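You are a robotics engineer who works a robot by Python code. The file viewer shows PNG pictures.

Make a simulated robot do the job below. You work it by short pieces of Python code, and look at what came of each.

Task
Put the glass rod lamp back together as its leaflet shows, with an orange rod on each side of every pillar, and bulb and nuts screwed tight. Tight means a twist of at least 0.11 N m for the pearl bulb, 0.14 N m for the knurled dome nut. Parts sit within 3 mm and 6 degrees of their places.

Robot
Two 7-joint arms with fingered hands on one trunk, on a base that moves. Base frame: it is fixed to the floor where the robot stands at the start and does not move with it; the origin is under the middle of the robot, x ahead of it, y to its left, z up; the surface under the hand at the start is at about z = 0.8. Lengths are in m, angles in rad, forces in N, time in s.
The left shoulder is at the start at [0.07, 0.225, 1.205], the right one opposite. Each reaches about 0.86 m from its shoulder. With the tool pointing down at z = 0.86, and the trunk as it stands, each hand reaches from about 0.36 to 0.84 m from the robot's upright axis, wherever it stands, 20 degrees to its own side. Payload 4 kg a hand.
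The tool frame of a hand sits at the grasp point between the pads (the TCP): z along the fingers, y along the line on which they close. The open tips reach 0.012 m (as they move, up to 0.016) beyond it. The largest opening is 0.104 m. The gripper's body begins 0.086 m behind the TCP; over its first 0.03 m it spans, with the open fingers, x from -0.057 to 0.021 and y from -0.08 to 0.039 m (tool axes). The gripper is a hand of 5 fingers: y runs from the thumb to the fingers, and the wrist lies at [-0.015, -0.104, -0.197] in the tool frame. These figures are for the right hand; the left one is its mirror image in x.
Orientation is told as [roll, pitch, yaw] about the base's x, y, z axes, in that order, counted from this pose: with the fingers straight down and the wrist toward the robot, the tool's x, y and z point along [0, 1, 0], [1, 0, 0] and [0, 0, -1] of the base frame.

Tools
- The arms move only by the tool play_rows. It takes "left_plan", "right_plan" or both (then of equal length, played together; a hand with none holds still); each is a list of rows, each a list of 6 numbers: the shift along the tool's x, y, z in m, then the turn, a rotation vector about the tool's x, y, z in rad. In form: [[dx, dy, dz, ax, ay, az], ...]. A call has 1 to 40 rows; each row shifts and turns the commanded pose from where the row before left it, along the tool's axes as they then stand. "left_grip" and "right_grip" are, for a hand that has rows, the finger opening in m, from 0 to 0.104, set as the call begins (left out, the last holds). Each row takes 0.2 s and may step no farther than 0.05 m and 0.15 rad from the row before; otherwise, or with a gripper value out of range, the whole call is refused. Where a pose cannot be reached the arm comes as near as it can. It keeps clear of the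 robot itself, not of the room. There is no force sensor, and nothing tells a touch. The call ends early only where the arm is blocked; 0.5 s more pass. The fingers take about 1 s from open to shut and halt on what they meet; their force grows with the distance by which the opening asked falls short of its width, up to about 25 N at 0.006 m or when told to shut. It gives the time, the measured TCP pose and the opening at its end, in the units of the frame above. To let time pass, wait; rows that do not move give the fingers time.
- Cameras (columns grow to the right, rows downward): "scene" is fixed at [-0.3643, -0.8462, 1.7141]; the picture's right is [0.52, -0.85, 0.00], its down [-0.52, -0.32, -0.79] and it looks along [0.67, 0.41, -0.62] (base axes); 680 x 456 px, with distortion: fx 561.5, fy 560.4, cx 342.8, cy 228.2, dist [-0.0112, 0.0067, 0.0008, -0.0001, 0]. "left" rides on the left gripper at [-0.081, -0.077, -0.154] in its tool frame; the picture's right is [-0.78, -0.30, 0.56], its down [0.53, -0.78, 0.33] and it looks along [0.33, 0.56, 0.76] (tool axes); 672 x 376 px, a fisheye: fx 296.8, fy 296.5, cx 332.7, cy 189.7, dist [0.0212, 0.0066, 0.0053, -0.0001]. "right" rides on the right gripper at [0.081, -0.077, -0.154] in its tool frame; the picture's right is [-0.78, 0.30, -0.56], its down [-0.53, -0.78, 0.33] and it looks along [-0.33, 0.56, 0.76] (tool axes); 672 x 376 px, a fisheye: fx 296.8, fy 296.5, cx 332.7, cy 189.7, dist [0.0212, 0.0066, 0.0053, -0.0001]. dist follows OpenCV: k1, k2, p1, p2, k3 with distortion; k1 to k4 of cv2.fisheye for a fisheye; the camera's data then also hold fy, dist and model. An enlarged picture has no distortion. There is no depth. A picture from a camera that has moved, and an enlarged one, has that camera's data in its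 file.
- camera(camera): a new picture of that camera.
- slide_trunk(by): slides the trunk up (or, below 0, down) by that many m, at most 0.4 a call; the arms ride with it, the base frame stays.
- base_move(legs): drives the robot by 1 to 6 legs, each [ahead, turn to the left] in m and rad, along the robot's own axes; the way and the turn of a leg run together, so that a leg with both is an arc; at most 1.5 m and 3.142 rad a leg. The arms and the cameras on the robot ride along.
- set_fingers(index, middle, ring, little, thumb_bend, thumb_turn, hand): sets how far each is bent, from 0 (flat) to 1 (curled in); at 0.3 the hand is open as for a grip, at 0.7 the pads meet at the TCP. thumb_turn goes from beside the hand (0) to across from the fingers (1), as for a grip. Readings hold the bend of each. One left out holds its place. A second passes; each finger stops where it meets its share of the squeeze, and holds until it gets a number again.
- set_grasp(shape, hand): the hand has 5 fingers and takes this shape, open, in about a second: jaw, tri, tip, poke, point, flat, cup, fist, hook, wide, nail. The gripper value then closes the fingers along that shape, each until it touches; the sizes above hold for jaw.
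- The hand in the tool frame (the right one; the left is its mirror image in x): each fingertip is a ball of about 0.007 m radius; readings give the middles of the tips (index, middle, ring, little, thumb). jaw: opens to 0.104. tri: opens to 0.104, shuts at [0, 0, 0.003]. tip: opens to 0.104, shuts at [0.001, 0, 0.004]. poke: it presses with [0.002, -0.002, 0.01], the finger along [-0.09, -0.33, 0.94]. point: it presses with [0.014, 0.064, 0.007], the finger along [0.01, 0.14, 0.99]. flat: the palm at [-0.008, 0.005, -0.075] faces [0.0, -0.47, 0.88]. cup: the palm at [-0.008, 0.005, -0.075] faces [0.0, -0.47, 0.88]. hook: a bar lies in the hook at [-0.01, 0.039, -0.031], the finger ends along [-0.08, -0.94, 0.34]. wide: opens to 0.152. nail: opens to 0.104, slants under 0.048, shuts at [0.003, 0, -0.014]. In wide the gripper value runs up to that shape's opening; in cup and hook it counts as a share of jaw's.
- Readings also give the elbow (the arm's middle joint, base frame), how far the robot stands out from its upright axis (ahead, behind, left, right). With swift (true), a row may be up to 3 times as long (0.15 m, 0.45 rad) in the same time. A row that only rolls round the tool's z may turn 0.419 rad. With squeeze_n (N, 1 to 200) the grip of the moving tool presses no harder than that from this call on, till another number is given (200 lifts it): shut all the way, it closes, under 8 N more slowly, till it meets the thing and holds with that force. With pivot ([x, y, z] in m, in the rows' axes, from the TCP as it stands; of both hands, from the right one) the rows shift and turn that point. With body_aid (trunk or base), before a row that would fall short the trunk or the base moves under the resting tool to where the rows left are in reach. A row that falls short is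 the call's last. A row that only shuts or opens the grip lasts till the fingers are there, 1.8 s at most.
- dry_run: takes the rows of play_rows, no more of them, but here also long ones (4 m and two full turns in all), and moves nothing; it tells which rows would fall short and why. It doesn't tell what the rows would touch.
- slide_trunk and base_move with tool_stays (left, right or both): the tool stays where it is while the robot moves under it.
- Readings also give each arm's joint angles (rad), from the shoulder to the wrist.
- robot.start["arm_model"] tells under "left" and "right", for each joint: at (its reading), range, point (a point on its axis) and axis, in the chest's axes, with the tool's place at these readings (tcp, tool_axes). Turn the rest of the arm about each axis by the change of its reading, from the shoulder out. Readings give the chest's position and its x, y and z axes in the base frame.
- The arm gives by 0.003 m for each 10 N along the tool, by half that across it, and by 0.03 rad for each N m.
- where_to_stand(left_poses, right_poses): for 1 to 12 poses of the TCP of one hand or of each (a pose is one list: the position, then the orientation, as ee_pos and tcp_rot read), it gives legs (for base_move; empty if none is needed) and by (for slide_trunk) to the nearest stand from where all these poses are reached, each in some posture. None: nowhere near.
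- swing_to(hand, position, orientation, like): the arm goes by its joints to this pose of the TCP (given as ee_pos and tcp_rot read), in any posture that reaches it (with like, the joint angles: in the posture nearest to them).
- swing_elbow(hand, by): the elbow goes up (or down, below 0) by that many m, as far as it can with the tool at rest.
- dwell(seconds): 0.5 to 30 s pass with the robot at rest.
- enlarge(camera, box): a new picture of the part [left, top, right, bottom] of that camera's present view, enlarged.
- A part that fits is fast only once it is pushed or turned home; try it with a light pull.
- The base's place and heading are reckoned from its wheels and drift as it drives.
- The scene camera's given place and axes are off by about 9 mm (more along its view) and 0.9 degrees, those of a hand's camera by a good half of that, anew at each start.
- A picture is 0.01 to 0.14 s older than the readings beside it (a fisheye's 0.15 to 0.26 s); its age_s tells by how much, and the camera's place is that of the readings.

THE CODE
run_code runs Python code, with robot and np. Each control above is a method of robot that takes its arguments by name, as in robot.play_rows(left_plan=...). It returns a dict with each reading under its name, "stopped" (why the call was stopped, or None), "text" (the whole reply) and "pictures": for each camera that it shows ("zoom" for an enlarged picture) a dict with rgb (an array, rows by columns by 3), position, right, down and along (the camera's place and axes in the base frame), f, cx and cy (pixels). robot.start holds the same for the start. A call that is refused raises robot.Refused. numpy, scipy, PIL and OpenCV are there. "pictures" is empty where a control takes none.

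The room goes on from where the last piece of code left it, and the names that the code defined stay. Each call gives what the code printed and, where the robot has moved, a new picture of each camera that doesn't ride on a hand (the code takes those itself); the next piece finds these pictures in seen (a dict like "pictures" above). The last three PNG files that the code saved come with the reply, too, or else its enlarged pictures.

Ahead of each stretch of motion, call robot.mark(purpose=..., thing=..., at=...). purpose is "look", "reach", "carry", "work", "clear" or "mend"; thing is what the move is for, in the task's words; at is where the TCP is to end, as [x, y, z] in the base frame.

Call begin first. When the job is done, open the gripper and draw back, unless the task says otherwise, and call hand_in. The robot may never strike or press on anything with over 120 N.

Request:
begin()

```text
The code runs in /workdir/runs/start0.
clock: 0.0
left_ee_pos: [0.6106, -0.0158, 1.1214]
left_tcp_rot: [0.001, -0.001, 0.0]
left_gripper_width: 0.1038
left_shape: jaw
left_bend: [0.3, 0.3, 0.3, 0.3, 0.3, 0.97]
left_fingertips: [[-0.0058, 0.0579, 0.0023], [0.0117, 0.059, 0.0042], [0.028, 0.0604, 0.0001], [0.0426, 0.0573, -0.0189], [-0.0004, -0.059, 0.0017]]
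left_joint angles: [1.367, 0.08, -0.911, 1.459, 0.62, -1.847, 0.934]
left_elbow: [0.3964, 0.2354, 1.1481]
right_ee_pos: [0.3911, -0.4074, 1.1124]
right_tcp_rot: [0.001, 0.001, 0.002]
right_gripper_width: 0.1037
right_shape: jaw
right_bend: [0.3, 0.3, 0.3, 0.3, 0.3, 0.97]
right_fingertips: [[0.0058, 0.0575, 0.0028], [-0.0116, 0.0589, 0.0038], [-0.0276, 0.0591, -0.0008], [-0.0431, 0.0568, -0.0191], [-0.0006, -0.0595, 0.0018]]
right_joint angles: [0.588, 2.129, -0.508, 2.257, 1.733, -0.806, 0.487]
right_elbow: [-0.0061, -0.5099, 1.3537]
trunk travel left (down, up): [-0.7, 0.24]
robot x, y, heading: [-0.0016, -0.0024, -0.001]
stands out: [0.687, 0.27, 0.308, 0.587]
chest position: [0.0004, -0.0002, 1.2051]
chest axes: [[1.0, 0.0, -0.0002], [0.0, 1.0, 0.0002], [0.0002, -0.0002, 1.0]]
at 0 s; pictures: scene
```

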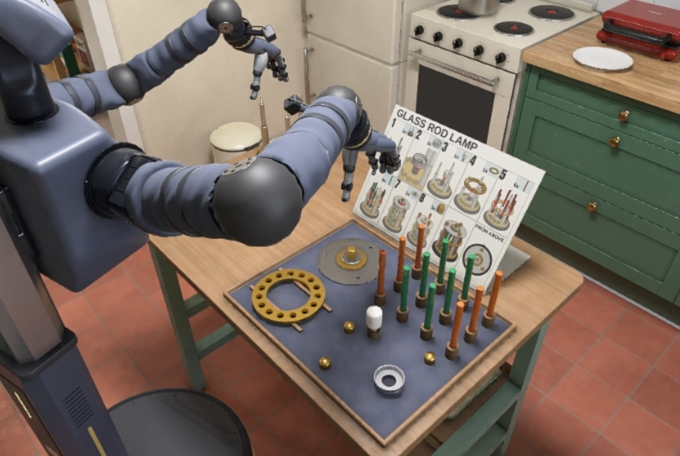

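```python
from PIL import Image
import json
def save(p,name):
    Image.fromarray(np.asarray(p['rgb']).astype('uint8')).save(name)
r=robot.enlarge(camera='scene',box=[345,95,555,305]); save(r['pictures']['zoom'],'a.png'); print(r['text'])
r=robot.camera(camera='left'); save(r['pictures']['left'],'l.png')
r=robot.camera(camera='right'); save(r['pictures']['right'],'r.png')
print(robot.start.keys())
print(robot.start['arm_model'])
print({k:v for k,v in r['pictures']['right'].items() if k!='rgb'})
```

```text
2.16 times; it has an f, cx and cy of its own
dict_keys(['stopped', 'text', 'clock', 'left_ee_pos', 'left_tcp_rot', 'left_gripper_width', 'left_shape', 'left_bend', 'left_fingertips', 'left_joint angles', 'left_elbow', 'right_ee_pos', 'right_tcp_rot', 'right_gripper_width', 'right_shape', 'right_bend', 'right_fingertips', 'right_joint angles', 'right_elbow', 'trunk travel left (down, up)', 'robot x, y, heading', 'stands out', 'chest position', 'chest axes', 'pictures', 'arm_model'])
{'left': {'at': [1.36659, 0.07976, -0.91089, 1.45875, 0.61872, -1.84586, 0.9341], 'range': [[-1.15192, 2.96706], [-0.40143, 2.56563], [-2.56563, 2.56563], [0.03491, 2.51327], [-2.86234, 2.86234], [-2.00713, 2.00713], [-3.00197, 3.00197]], 'point': [[0.0698, 0.1552, 0.0001], [0.0698, 0.2252, 0.0], [0.1664, 0.2331, -0.02], [0.3957, 0.2357, -0.0549], [0.4438, 0.1624, -0.0045], [0.5057, -0.0007, 0.1138], [0.5388, -0.0007, 0.0699]], 'axis': [[0.0, -1.0, 0.0002], [0.2026, 0.0002, 0.9793], [-0.9761, -0.0797, 0.202], [-0.1122, -0.6112, -0.7835], [-0.2939, 0.7736, -0.5614], [-0.642, -0.5949, -0.4837], [-0.6017, 0.0, 0.7987]], 'slides': [False, False, False, False, False, False, False], 'tcp': [0.6102, -0.0157, -0.0834], 'tool_axes': [[-0.0003, 1.0, -0.0002], [1.0, 0.0003, -0.0001], [-0.0001, -0.0002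, -1.0]]}, 'right': {'at': [0.58853, 2.1286, -0.50789, 2.25584, 1.73329, -0.80634, 0.48695], 'range': [[-1.15192, 2.96706], [-0.40143, 2.56563], [-2.56563, 2.56563], [0.03491, 2.51327], [-2.86234, 2.86234], [-2.00713, 2.00713], [-3.00197, 3.00197]], 'point': [[0.0698, -0.1548, 0.0001], [0.0698, -0.2248, 0.0001], [0.0407, -0.3088, 0.0437], [-0.0081, -0.5099, 0.1483], [0.0913, -0.4928, 0.1402], [0.2866, -0.4217, 0.1046], [0.3197, -0.4217, 0.0607]], 'axis': [[0.0, -1.0, 0.0002], [-0.8316, -0.0001, -0.5553], [-0.2939, -0.8484, 0.4403], [-0.0072, 0.4626, 0.8865], [0.9261, 0.3375, -0.1685], [0.3734, -0.8838, 0.2818], [0.6021, -0.0002, -0.7984]], 'slides': [False, False, False, False, False, False, False], 'tcp': [0.3911, -0.4067, -0.0926], 'tool_axes': [[0.0003, 1.0, 0.0], [1.0, -0.0003, 0.0004], [0.0004, 0.0, -1.0]]}}
{'position': array([ 0.3146, -0.3268,  1.266 ]), 'right': array([ 0.2966, -0.7762,  0.5565]), 'down': array([-0.7756, -0.5357, -0.3338]), 'along': array([ 0.5572, -0.3326, -0.7609]), 'f': 296.8, 'cx': 332.7, 'cy': 189.7, 'fy': 296.5, 'dist': array([ 0.0212,  0.0066,  0.0053, -0.0001]), 'model': 'fisheye', 'age_s': 0.238}
at 0 s; pictures: a.png, l.png, r.png
```

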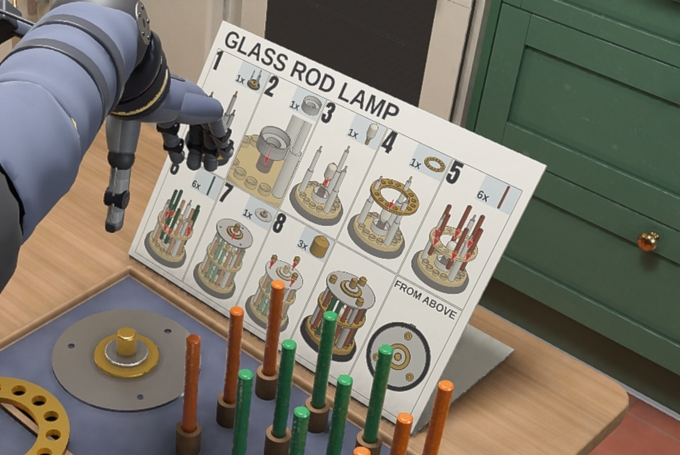

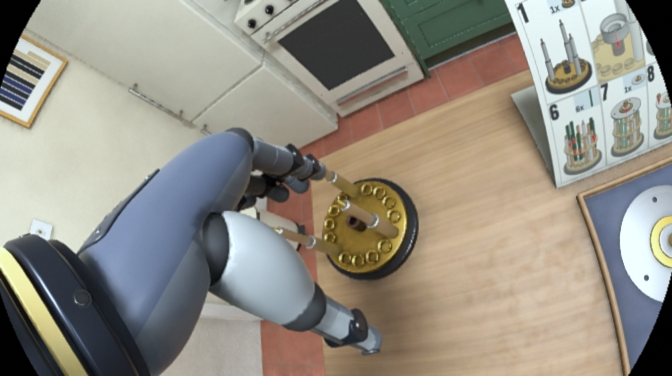

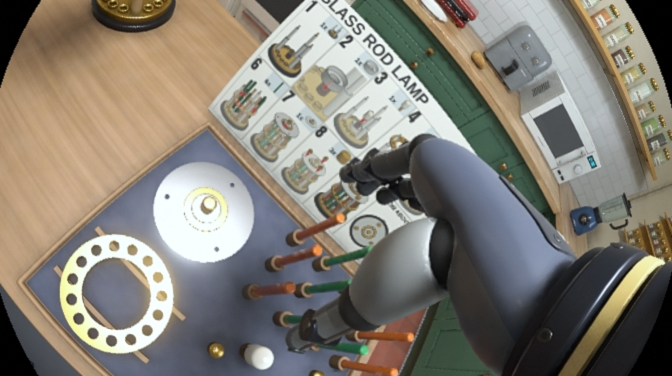

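```python
def zoom(cam,box,name=None,scale=1):
    r=robot.enlarge(camera=cam,box=box); p=r['pictures']['zoom']
    if name:
        im=Image.fromarray(np.asarray(p['rgb']).astype('uint8'))
        if scale!=1: im=im.resize((int(im.width*scale),int(im.height*scale)),Image.LANCZOS)
        im.save(name)
    return p
z=zoom('scene',[400,120,500,200],'a.png',1.5)
z=zoom('scene',[450,150,550,240],'b.png',1.5)
z=zoom('scene',[410,200,510,290],'c.png',1.5)
print({k:v for k,v in z.items() if k!='rgb'}, z['rgb'].shape)
```

```text
{'position': array([-0.3643, -0.8462,  1.7141]), 'right': array([ 0.5236, -0.852 ,  0.    ]), 'down': array([-0.5243, -0.3222, -0.7883]), 'along': array([ 0.6716,  0.4127, -0.6153]), 'f': 2832.8, 'cx': -251.7, 'cy': 142.9, 'age_s': 0.113} (455, 680, 3)
at 0 s; pictures: a.png, b.png, c.png
```

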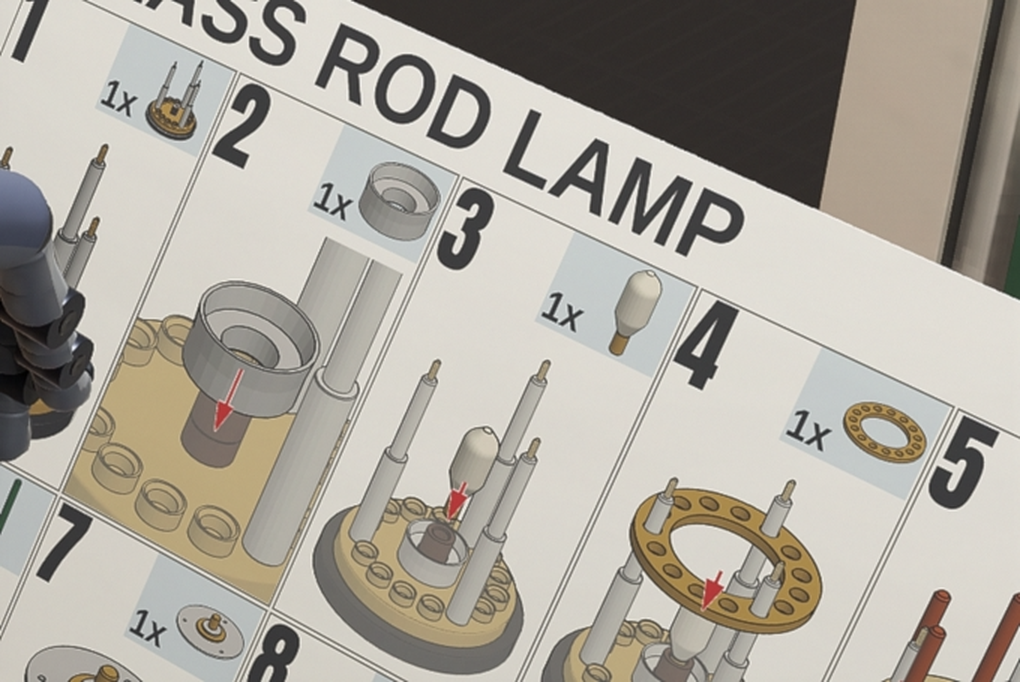

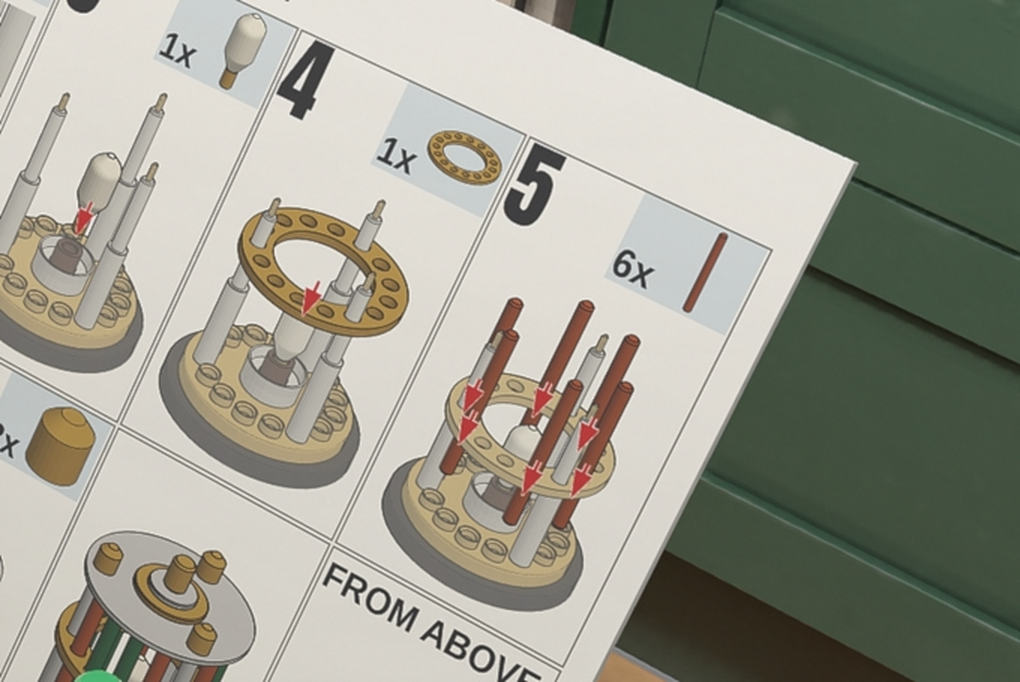

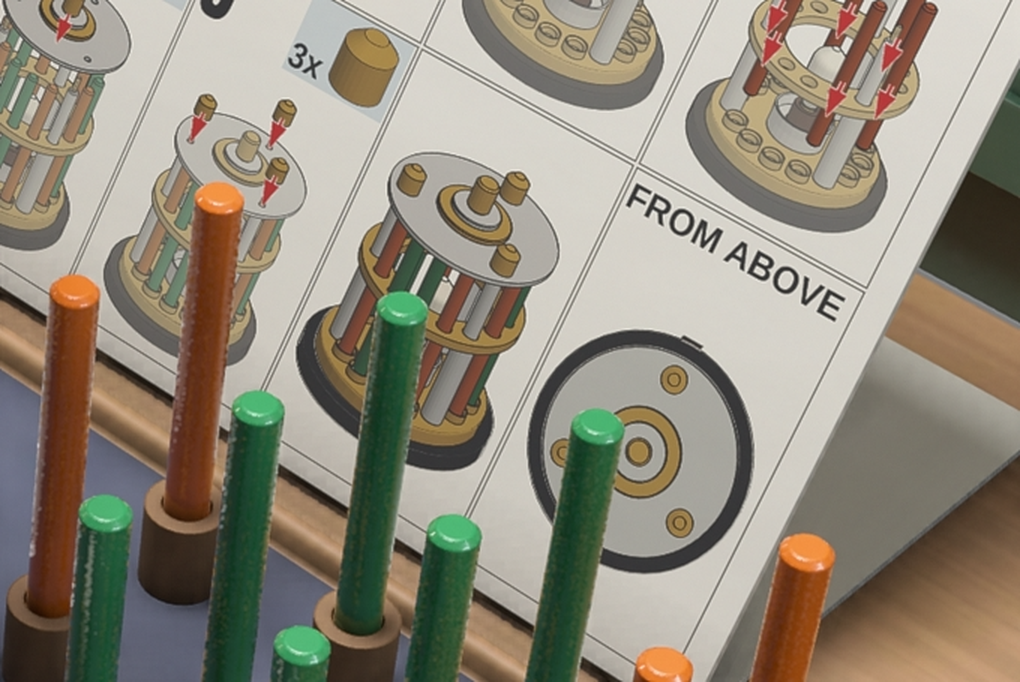

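```python
z=zoom('right',[255,0,385,110],'a.png',1.7)
z=zoom('right',[210,50,360,200],'b.png',1.7)
z=zoom('left',[310,160,440,290],'c.png',1.7)
print({k:v for k,v in z.items() if k!='rgb'}, z['rgb'].shape)
```

```text
{'position': array([ 0.5327, -0.0972,  1.274 ]), 'right': array([-0.2964, -0.7757, -0.5572]), 'down': array([-0.7776,  0.5348, -0.3308]), 'along': array([ 0.5546,  0.3352, -0.7616]), 'f': 1425.7, 'cx': 113.2, 'cy': 149.5, 'age_s': 0.173} (672, 672, 3)
at 0 s; pictures: a.png, b.png, c.png
```

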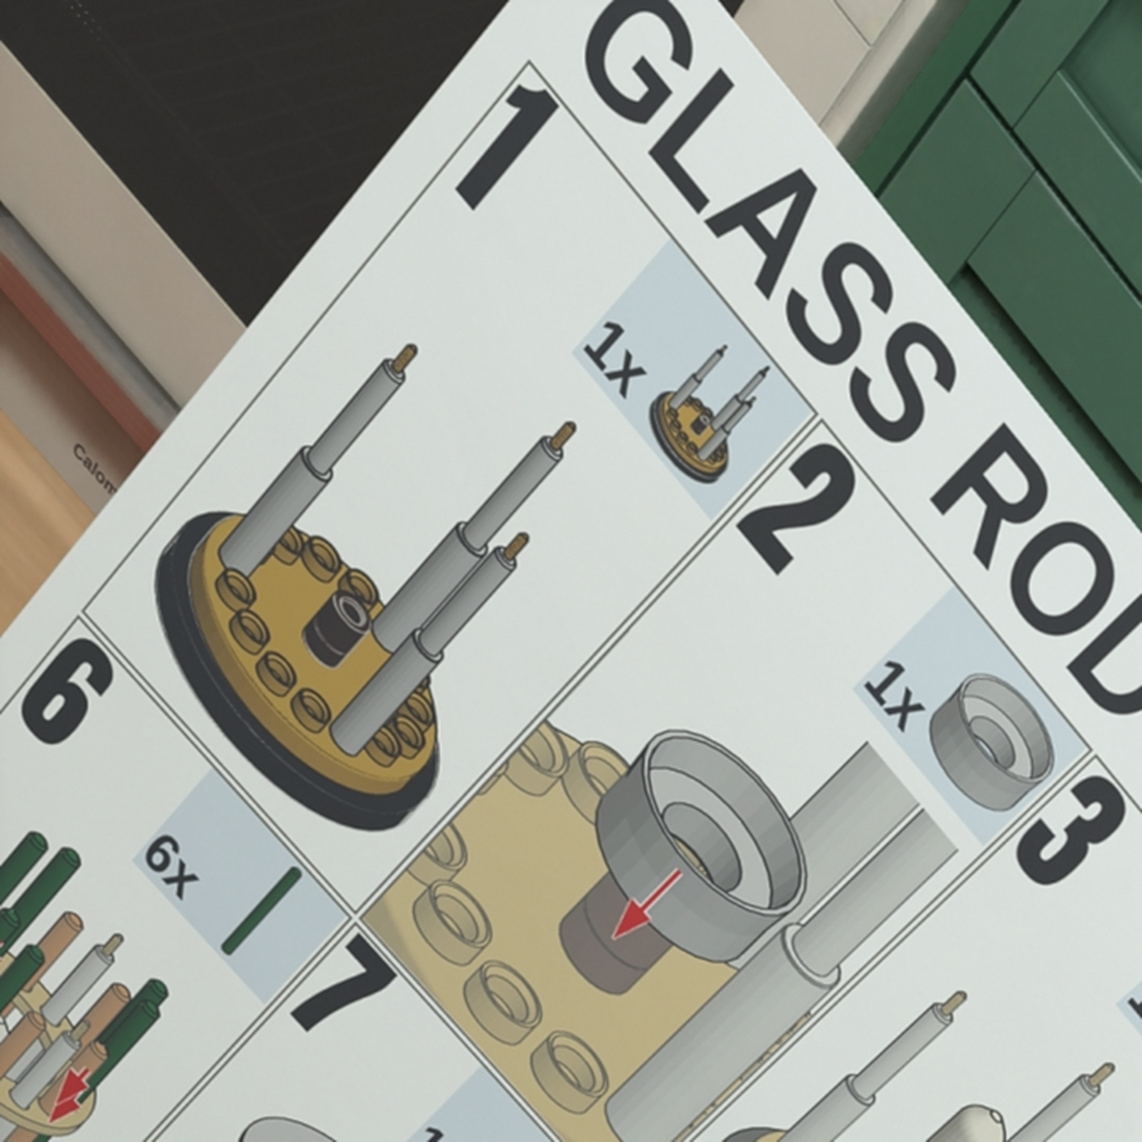

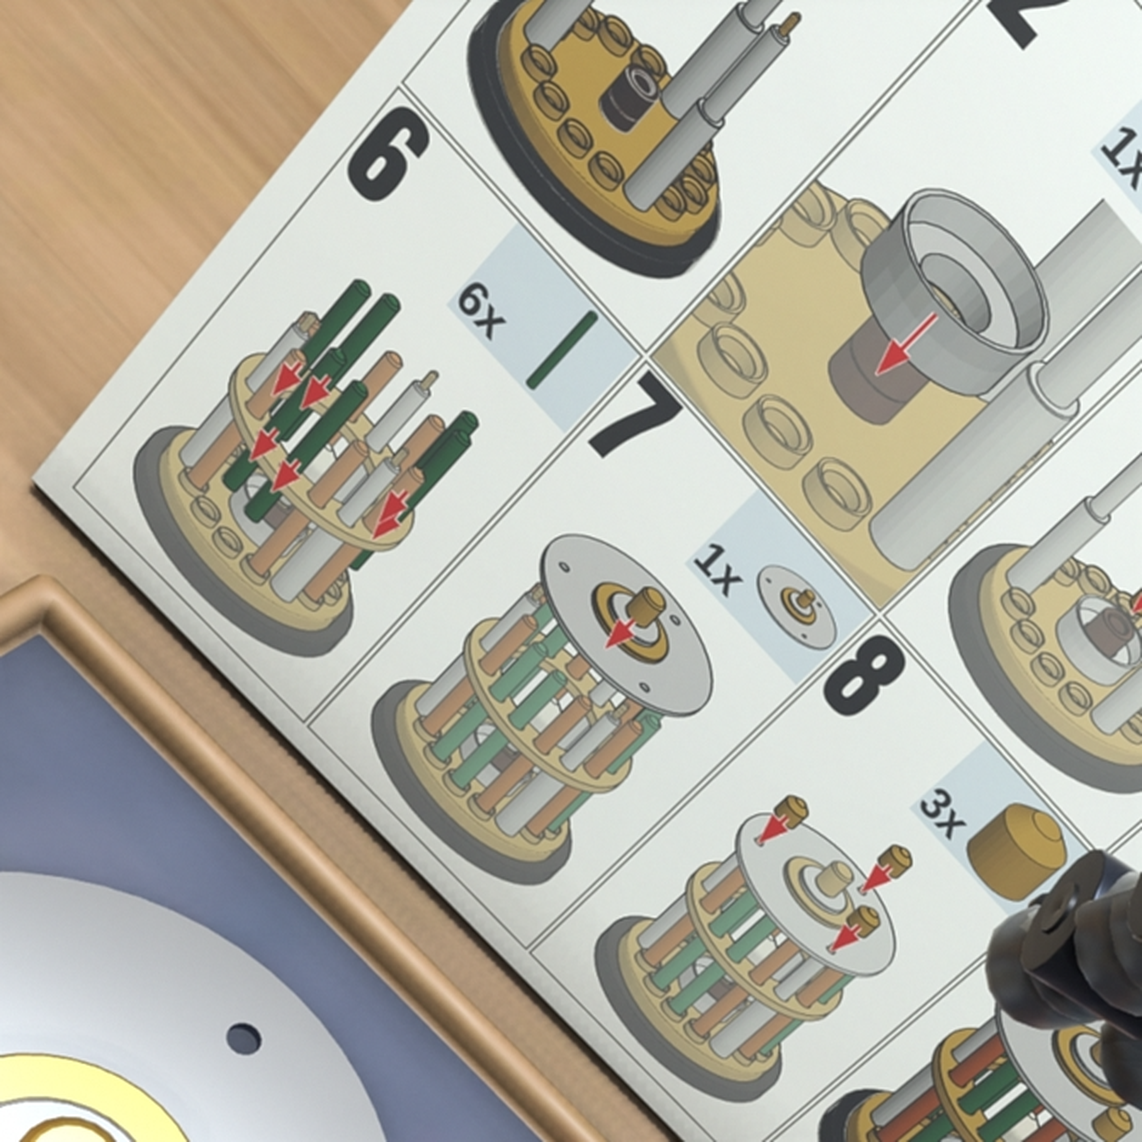

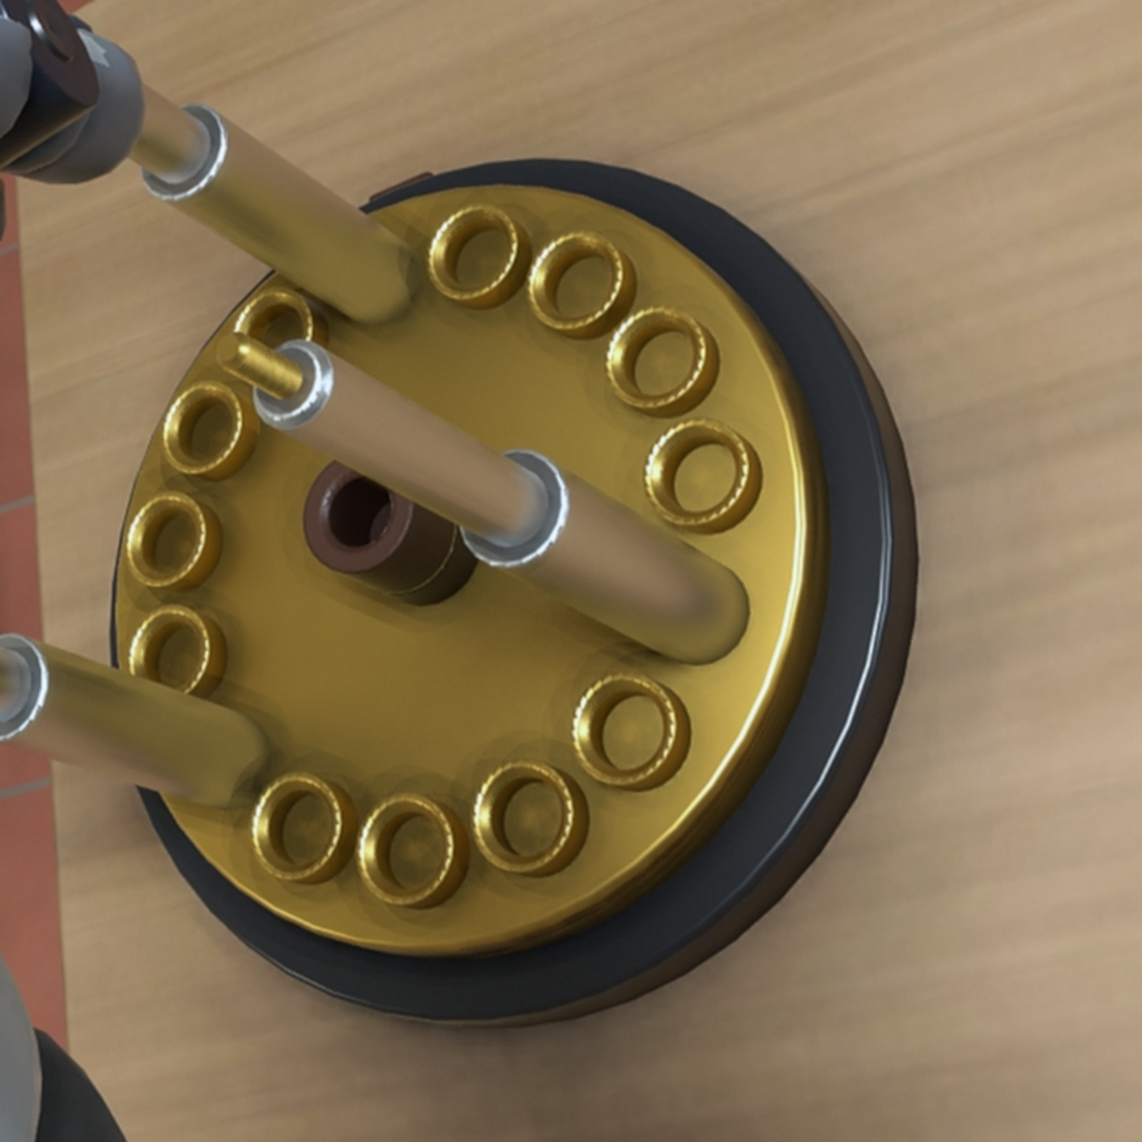

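```python
z1=zoom('scene',[235,230,395,340],'a.png',1.7)
z2=zoom('scene',[305,295,455,400],'b.png',1.7)
z3=zoom('scene',[355,215,520,375],'c.png',1.7)
for z in (z1,z2,z3): print({k:v for k,v in z.items() if k in('f','cx','cy')}, z['rgb'].shape)
```

```text
{'f': 2319.3, 'cx': 454.8, 'cy': -7.6} (455, 680, 3)
{'f': 2429.4, 'cx': 178.8, 'cy': -289.7} (455, 680, 3)
{'f': 1593.6, 'cx': 70.8, 'cy': 37.6} (455, 680, 3)
at 0 s; pictures: a.png, b.png, c.png
```

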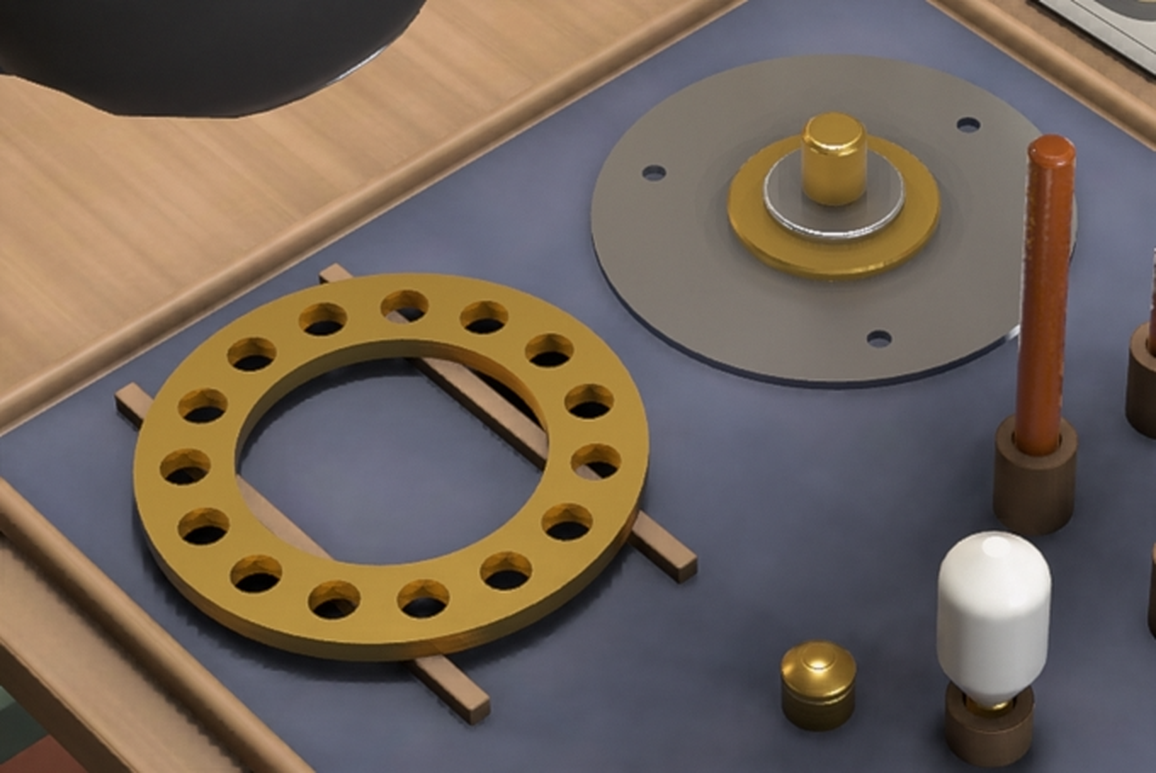

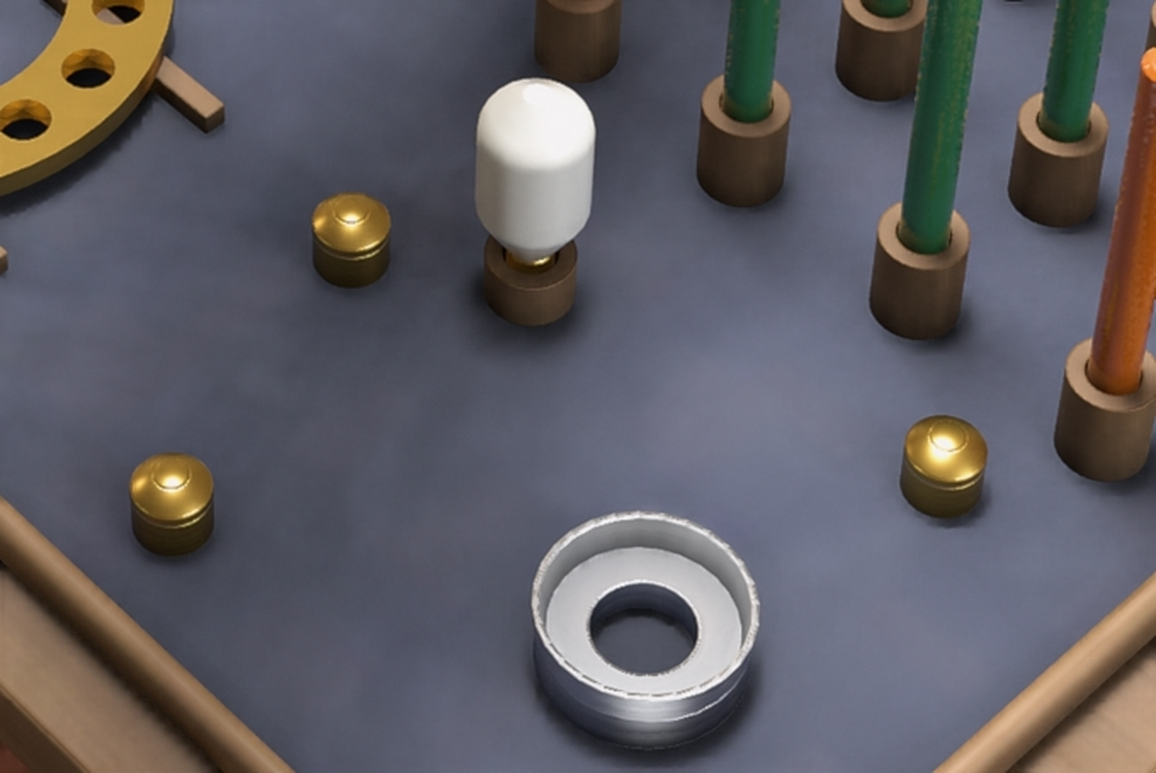

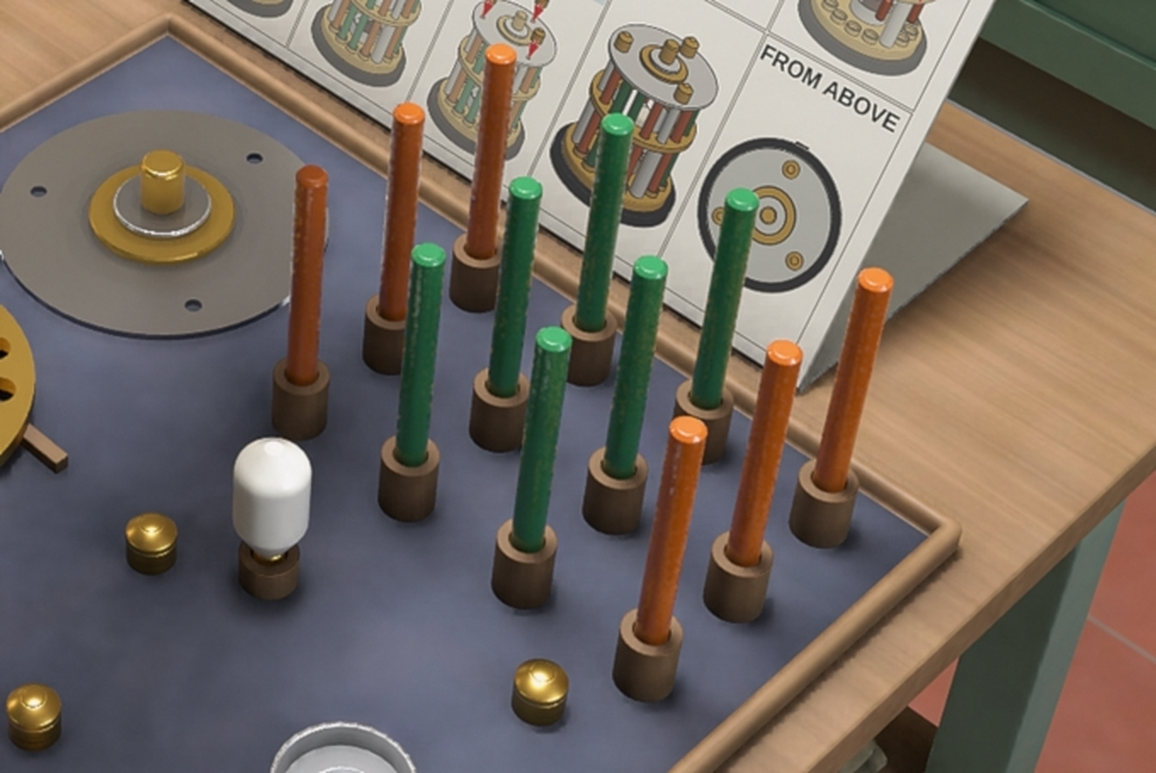

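```python
import cv2, pickle, os
from scipy.spatial.transform import Rotation as Rot
from scipy.optimize import least_squares
np.set_printoptions(precision=4,suppress=True,linewidth=160)
R0=np.array([[0,1,0],[1,0,0],[0,0,-1.]]).T
def Rof(rpy): return Rot.from_euler('xyz',rpy).as_matrix()@R0
def rpyof(R): return Rot.from_matrix(R@R0.T).as_euler('xyz')
def camR(p):
    M=np.array([p['right'],p['down'],p['along']]).T
    u,s,vt=np.linalg.svd(M); return u@vt
def ray_c(p,uv):
    u,v=uv
    x=(u-p['cx'])/p['f']; y=(v-p['cy'])/p.get('fy',p['f'])
    if p.get('model')=='fisheye':
        td=np.hypot(x,y); th=td; k=p['dist']
        for i in range(20): th=td/(1+k[0]*th**2+k[1]*th**4+k[2]*th**6+k[3]*th**8)
        s=np.sin(th)/max(td,1e-9); d=np.array([x*s,y*s,np.cos(th)])
    elif 'dist' in p:
        q=cv2.undistortPoints(np.array([[[x,y]]]),np.eye(3),np.array(p['dist']))[0,0]; d=np.array([q[0],q[1],1])
    else: d=np.array([x,y,1.])
    return d/np.linalg.norm(d)
def ray(p,uv): return np.array(p['position']),camR(p)@ray_c(p,uv)
def proj_c(p,c):
    c=np.atleast_2d(c)
    if p.get('model')=='fisheye':
        r=np.hypot(c[:,0],c[:,1]); th=np.arctan2(r,c[:,2]); k=p['dist']
        td=th*(1+k[0]*th**2+k[1]*th**4+k[2]*th**6+k[3]*th**8); x=c[:,0]/r*td; y=c[:,1]/r*td
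    else:
        x=c[:,0]/c[:,2]; y=c[:,1]/c[:,2]
        if 'dist' in p:
            k1,k2,p1,p2,k3=p['dist']; r2=x*x+y*y; a=1+k1*r2+k2*r2**2+k3*r2**3
            x,y=x*a+2*p1*x*y+p2*(r2+2*x*x), y*a+p1*(r2+2*y*y)+2*p2*x*y
    return np.stack([p['cx']+p['f']*x,p['cy']+p.get('fy',p['f'])*y],1)
def proj(p,X): return proj_c(p,(np.atleast_2d(X)-p['position'])@camR(p))
def onz(p,uv,z):
    o,d=ray(p,uv); return o+d*(z-o[2])/d[2]
def tri(obs):
    A=np.zeros((3,3));b=np.zeros(3);rs=[]
    for p,uv in obs:
        o,d=ray(p,uv); M=np.eye(3)-np.outer(d,d); A+=M;b+=M@o; rs.append((o,M))
    X=np.linalg.solve(A,b); return X,[float(np.linalg.norm(M@(X-o))) for o,M in rs]
def us(uv,s): return ((uv[0]+.5)/s-.5,(uv[1]+.5)/s-.5)
zr1=zoom('right',[50,205,190,370],'a.png',1.7)
zr2=zoom('right',[140,150,270,280],'b.png',1.7)
zr3=zoom('right',[195,200,420,376],'c.png',1.7)
for z in (zr1,zr2,zr3): print({k:v for k,v in z.items() if k in('f','cx','cy')}, z['rgb'].shape)
zl0=zoom('left',[310,160,440,290])
print(onz(zl0,us((430,575),1.7),0.83))
for n,uv in dict(ring=(392,455),lid=(835,215)).items(): print(n,onz(z1,us(uv,1.7),0.815))
```

```text
{'f': 625.9, 'cx': 996.5, 'cy': 0.1} (672, 672, 3)
{'f': 1200.4, 'cx': 929.8, 'cy': 210.9} (672, 672, 3)
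{'f': 729.5, 'cx': 418.9, 'cy': 39.3} (672, 672, 3)
[0.751  0.0732 0.83  ]
ring [ 0.3445 -0.2666  0.815 ]
lid [ 0.5194 -0.3281  0.815 ]
at 0 s; pictures: a.png, b.png, c.png
```

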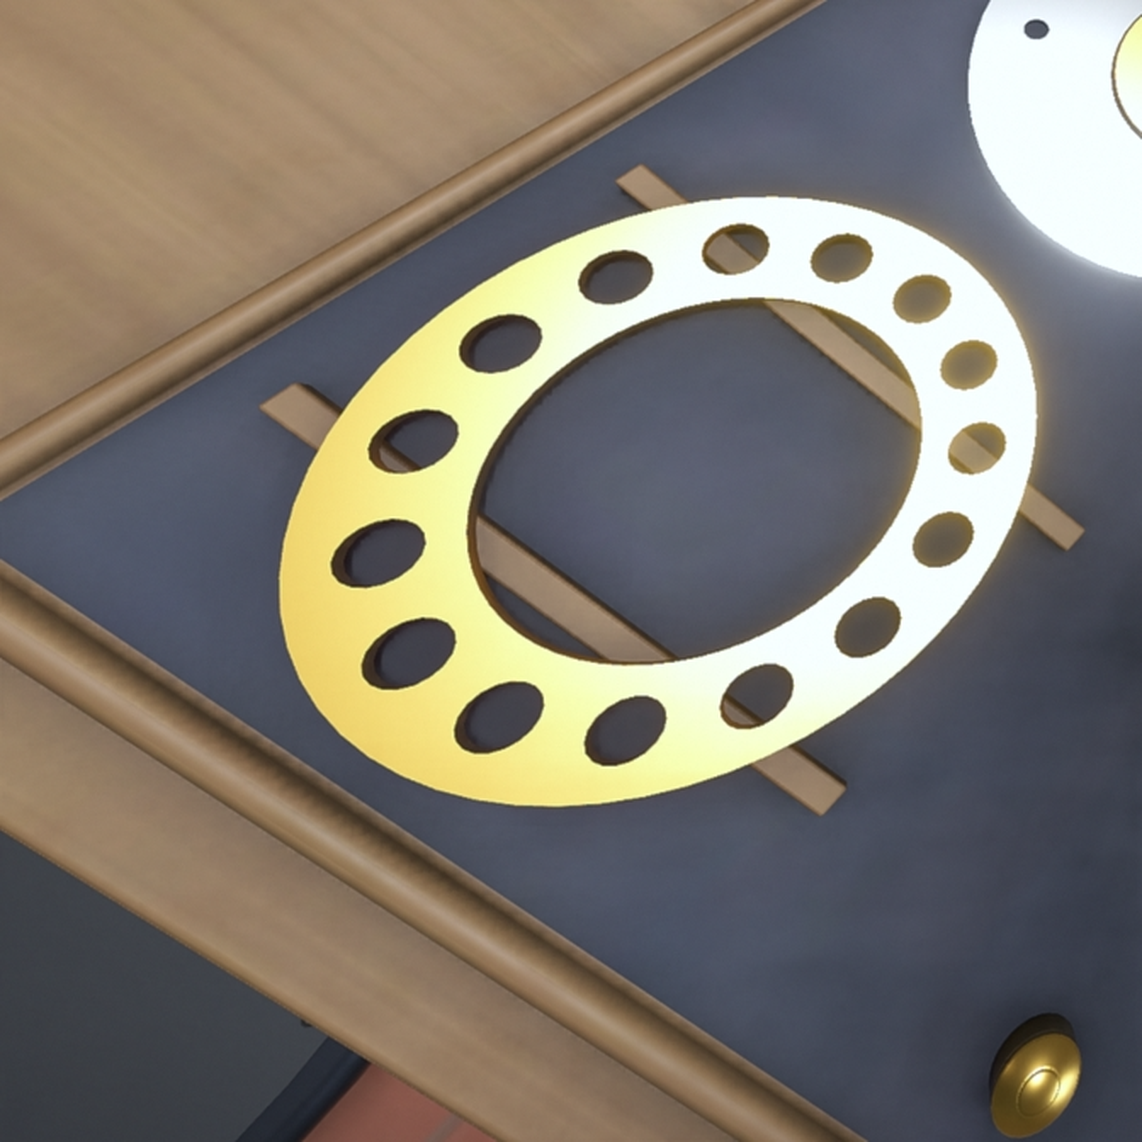

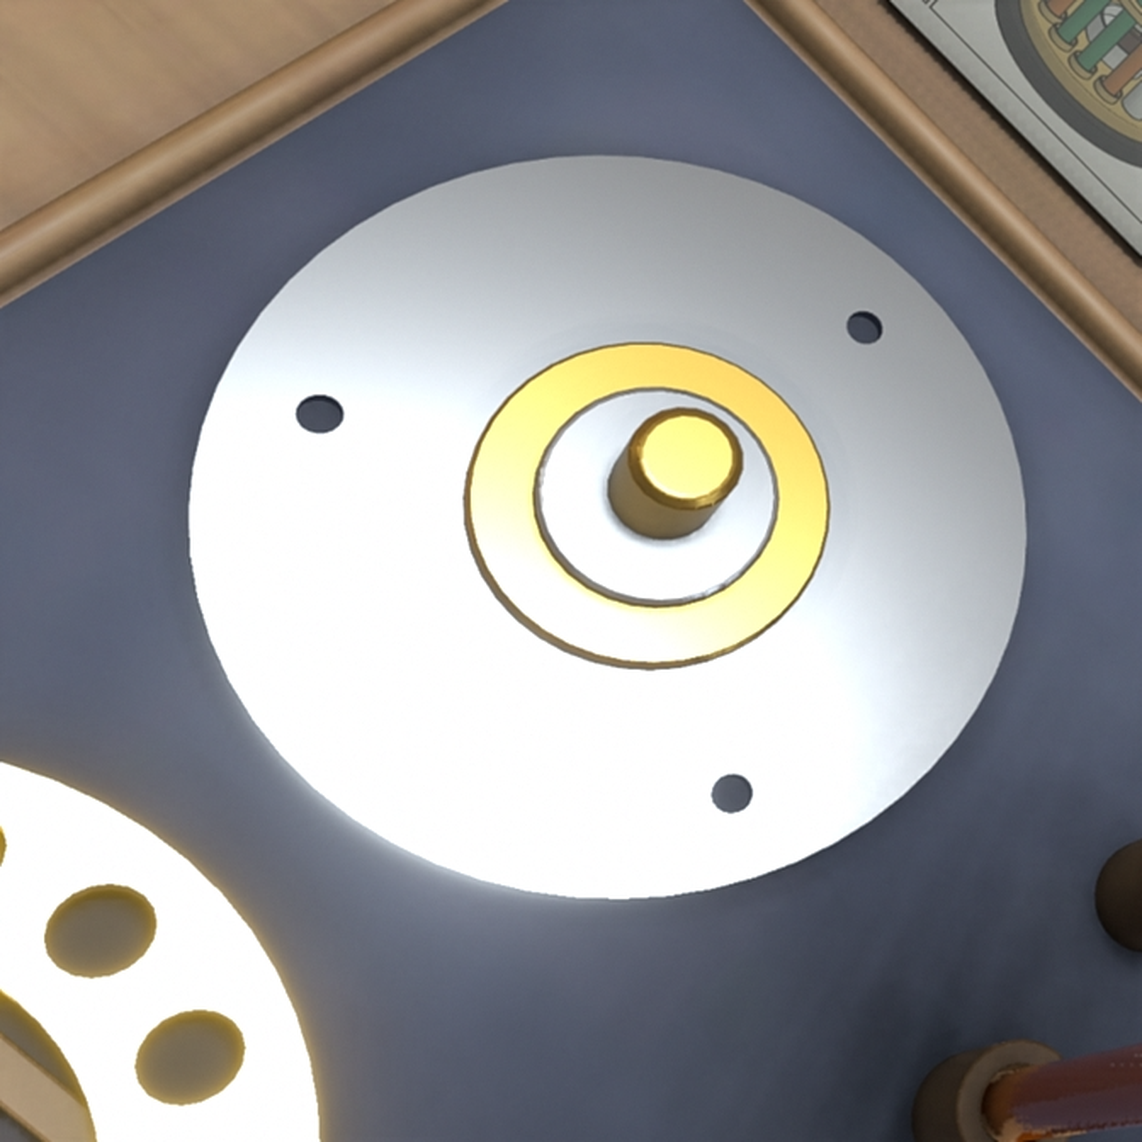

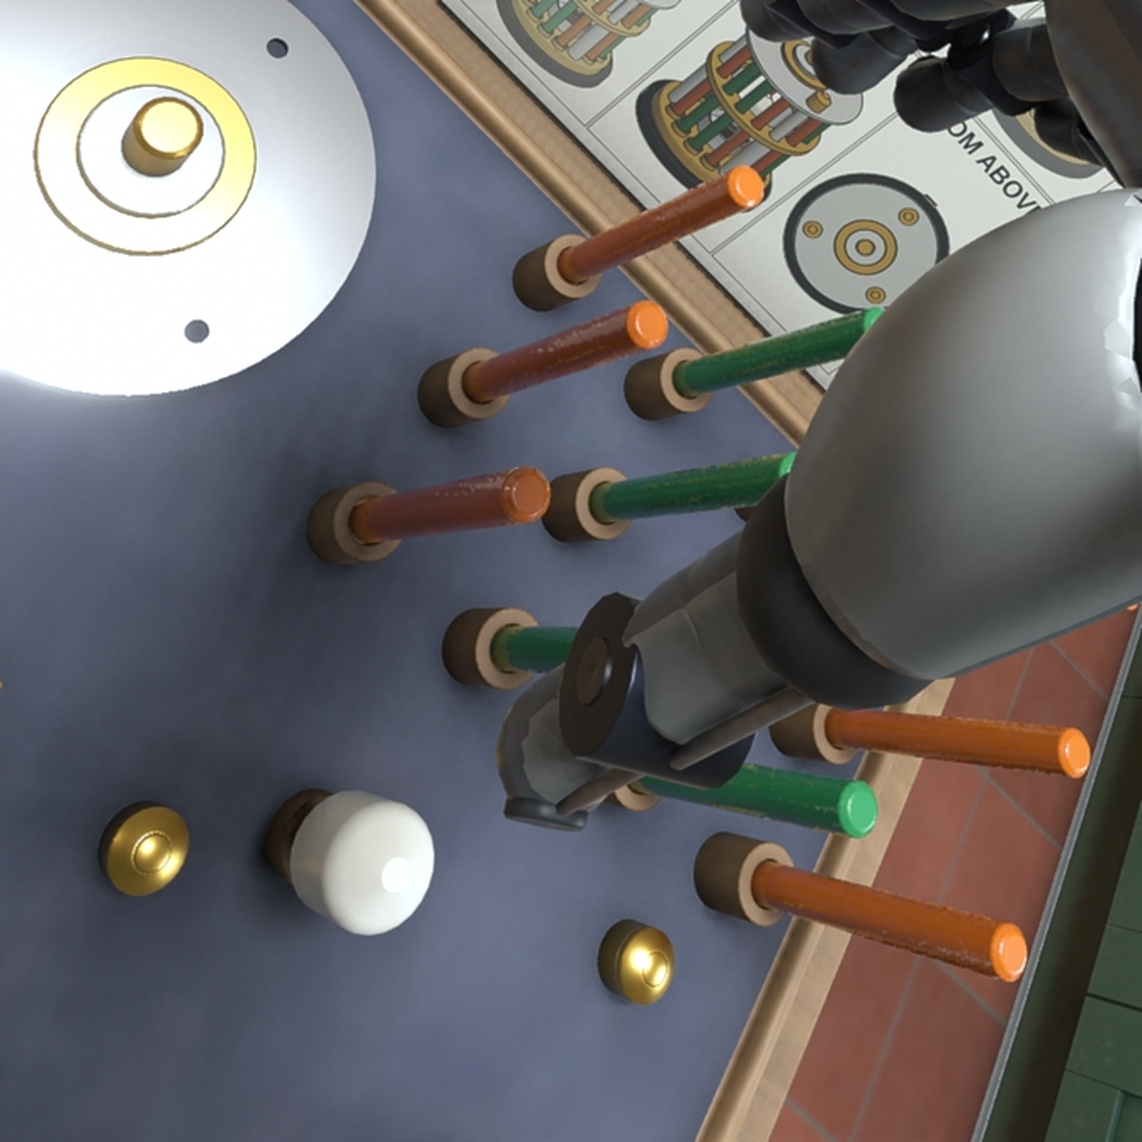

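```python
S=1.7
pairs={
'lidh1':[(z1,(654,173)),(zr2,(320,413))],
'lidh2':[(z1,(968,125)),(zr2,(865,327))],
'lidh3':[(z1,(879,339)),(zr2,(732,793))],
'knob':[(z1,(835,130)),(zr2,(687,455))],
'rodA':[(z3,(312,175)),(zr3,(526,495))],
'rodB':[(z3,(408,113)),(zr3,(649,325))],
'rodC':[(z3,(500,54)),(zr3,(745,187))],
'rodJ':[(z3,(687,429)),(zr3,(1011,951))],
'rodK':[(z3,(784,351)),(zr3,(1075,752))],
'rodG':[(z3,(553,337)),(zr3,(859,809))],
'bulb':[(z2,(535,94)),(zr3,(396,875))],
'nut1':[(z2,(351,210)),(zr3,(152,852))],
'nut3':[(z2,(946,436)),(zr3,(653,966))],
'nut2':[(z2,(172,474)),(zr1,(1040,1088))],
'bar1':[(z1,(480,706)),(zr1,(832,800))],
'bar2':[(z1,(688,566)),(zr1,(1075,538))],
'traycorner':[(z3,(169,35)),(zr2,(690,-40))],
}
for k,v in pairs.items():
    X,e=tri([(p,us(uv,S)) for p,uv in v]); print(k,X,np.round(e,4))
sc=robot.camera(camera='scene')['pictures']['scene']
for n,uv in dict(tl=(150,233),tr=(583,280),).items(): print(n,onz(sc,uv,0.8))
for n,uv in dict(t1=(226,294),t2=(384,444),t3=(515,324),t4=(354,218),tableedge=(360,452)).items(): print(n,onz(sc,uv,0.805))
print('cup',onz(z2,us((645,603),S),0.825))
im=Image.fromarray(sc['rgb']).resize((1360,912),Image.LANCZOS); im.save('a.png')
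z=zoom('scene',[180,60,330,190],'b.png',1.7)
z=zoom('right',[70,0,200,60],'c.png',1.2)
```

```text
lidh1 [ 0.4492 -0.2873  0.8647] [0.011 0.011]
lidh2 [ 0.529  -0.3589  0.8537] [0.0147 0.0147]
lidh3 [ 0.4287 -0.3843  0.8509] [0.0126 0.0126]
knob [ 0.4689 -0.3427  0.89  ] [0.0134 0.0134]
rodA [ 0.3985 -0.4566  0.9804] [0.0138 0.0138]
rodB [ 0.4556 -0.473   0.9784] [0.0146 0.0146]
rodC [ 0.5143 -0.4892  0.9753] [0.0157 0.0157]
rodJ [ 0.3497 -0.6456  0.973 ] [0.0128 0.0128]
rodK [ 0.4071 -0.6624  0.9726] [0.0138 0.0138]
rodG [ 0.3667 -0.5818  0.9748] [0.0135 0.0135]
bulb [ 0.3148 -0.4881  0.9135] [0.0115 0.0115]
nut1 [ 0.2988 -0.4418  0.8592] [0.0105 0.0105]
nut3 [ 0.3153 -0.6134  0.8507] [0.0124 0.0124]
nut2 [ 0.2012 -0.4482  0.856 ] [0.0087 0.0087]
bar1 [ 0.2435 -0.3636  0.849 ] [0.0081 0.0081]
bar2 [ 0.3184 -0.385   0.8498] [0.01 0.01]
traycorner [ 0.5649 -0.2893  0.88  ] [0.0135 0.0135]
tl [0.3516 0.1867 0.8   ]
tr [ 0.7614 -0.8226  0.8   ]
t1 [ 0.2792 -0.1371  0.805 ]
t2 [ 0.1382 -0.6227  0.805 ]
t3 [ 0.5357 -0.7298  0.805 ]
t4 [ 0.6818 -0.2387  0.805 ]
tableedge [ 0.1029 -0.5943  0.805 ]
cup [ 0.2567 -0.569   0.825 ]
at 0 s; pictures: a.png, b.png, c.png
```

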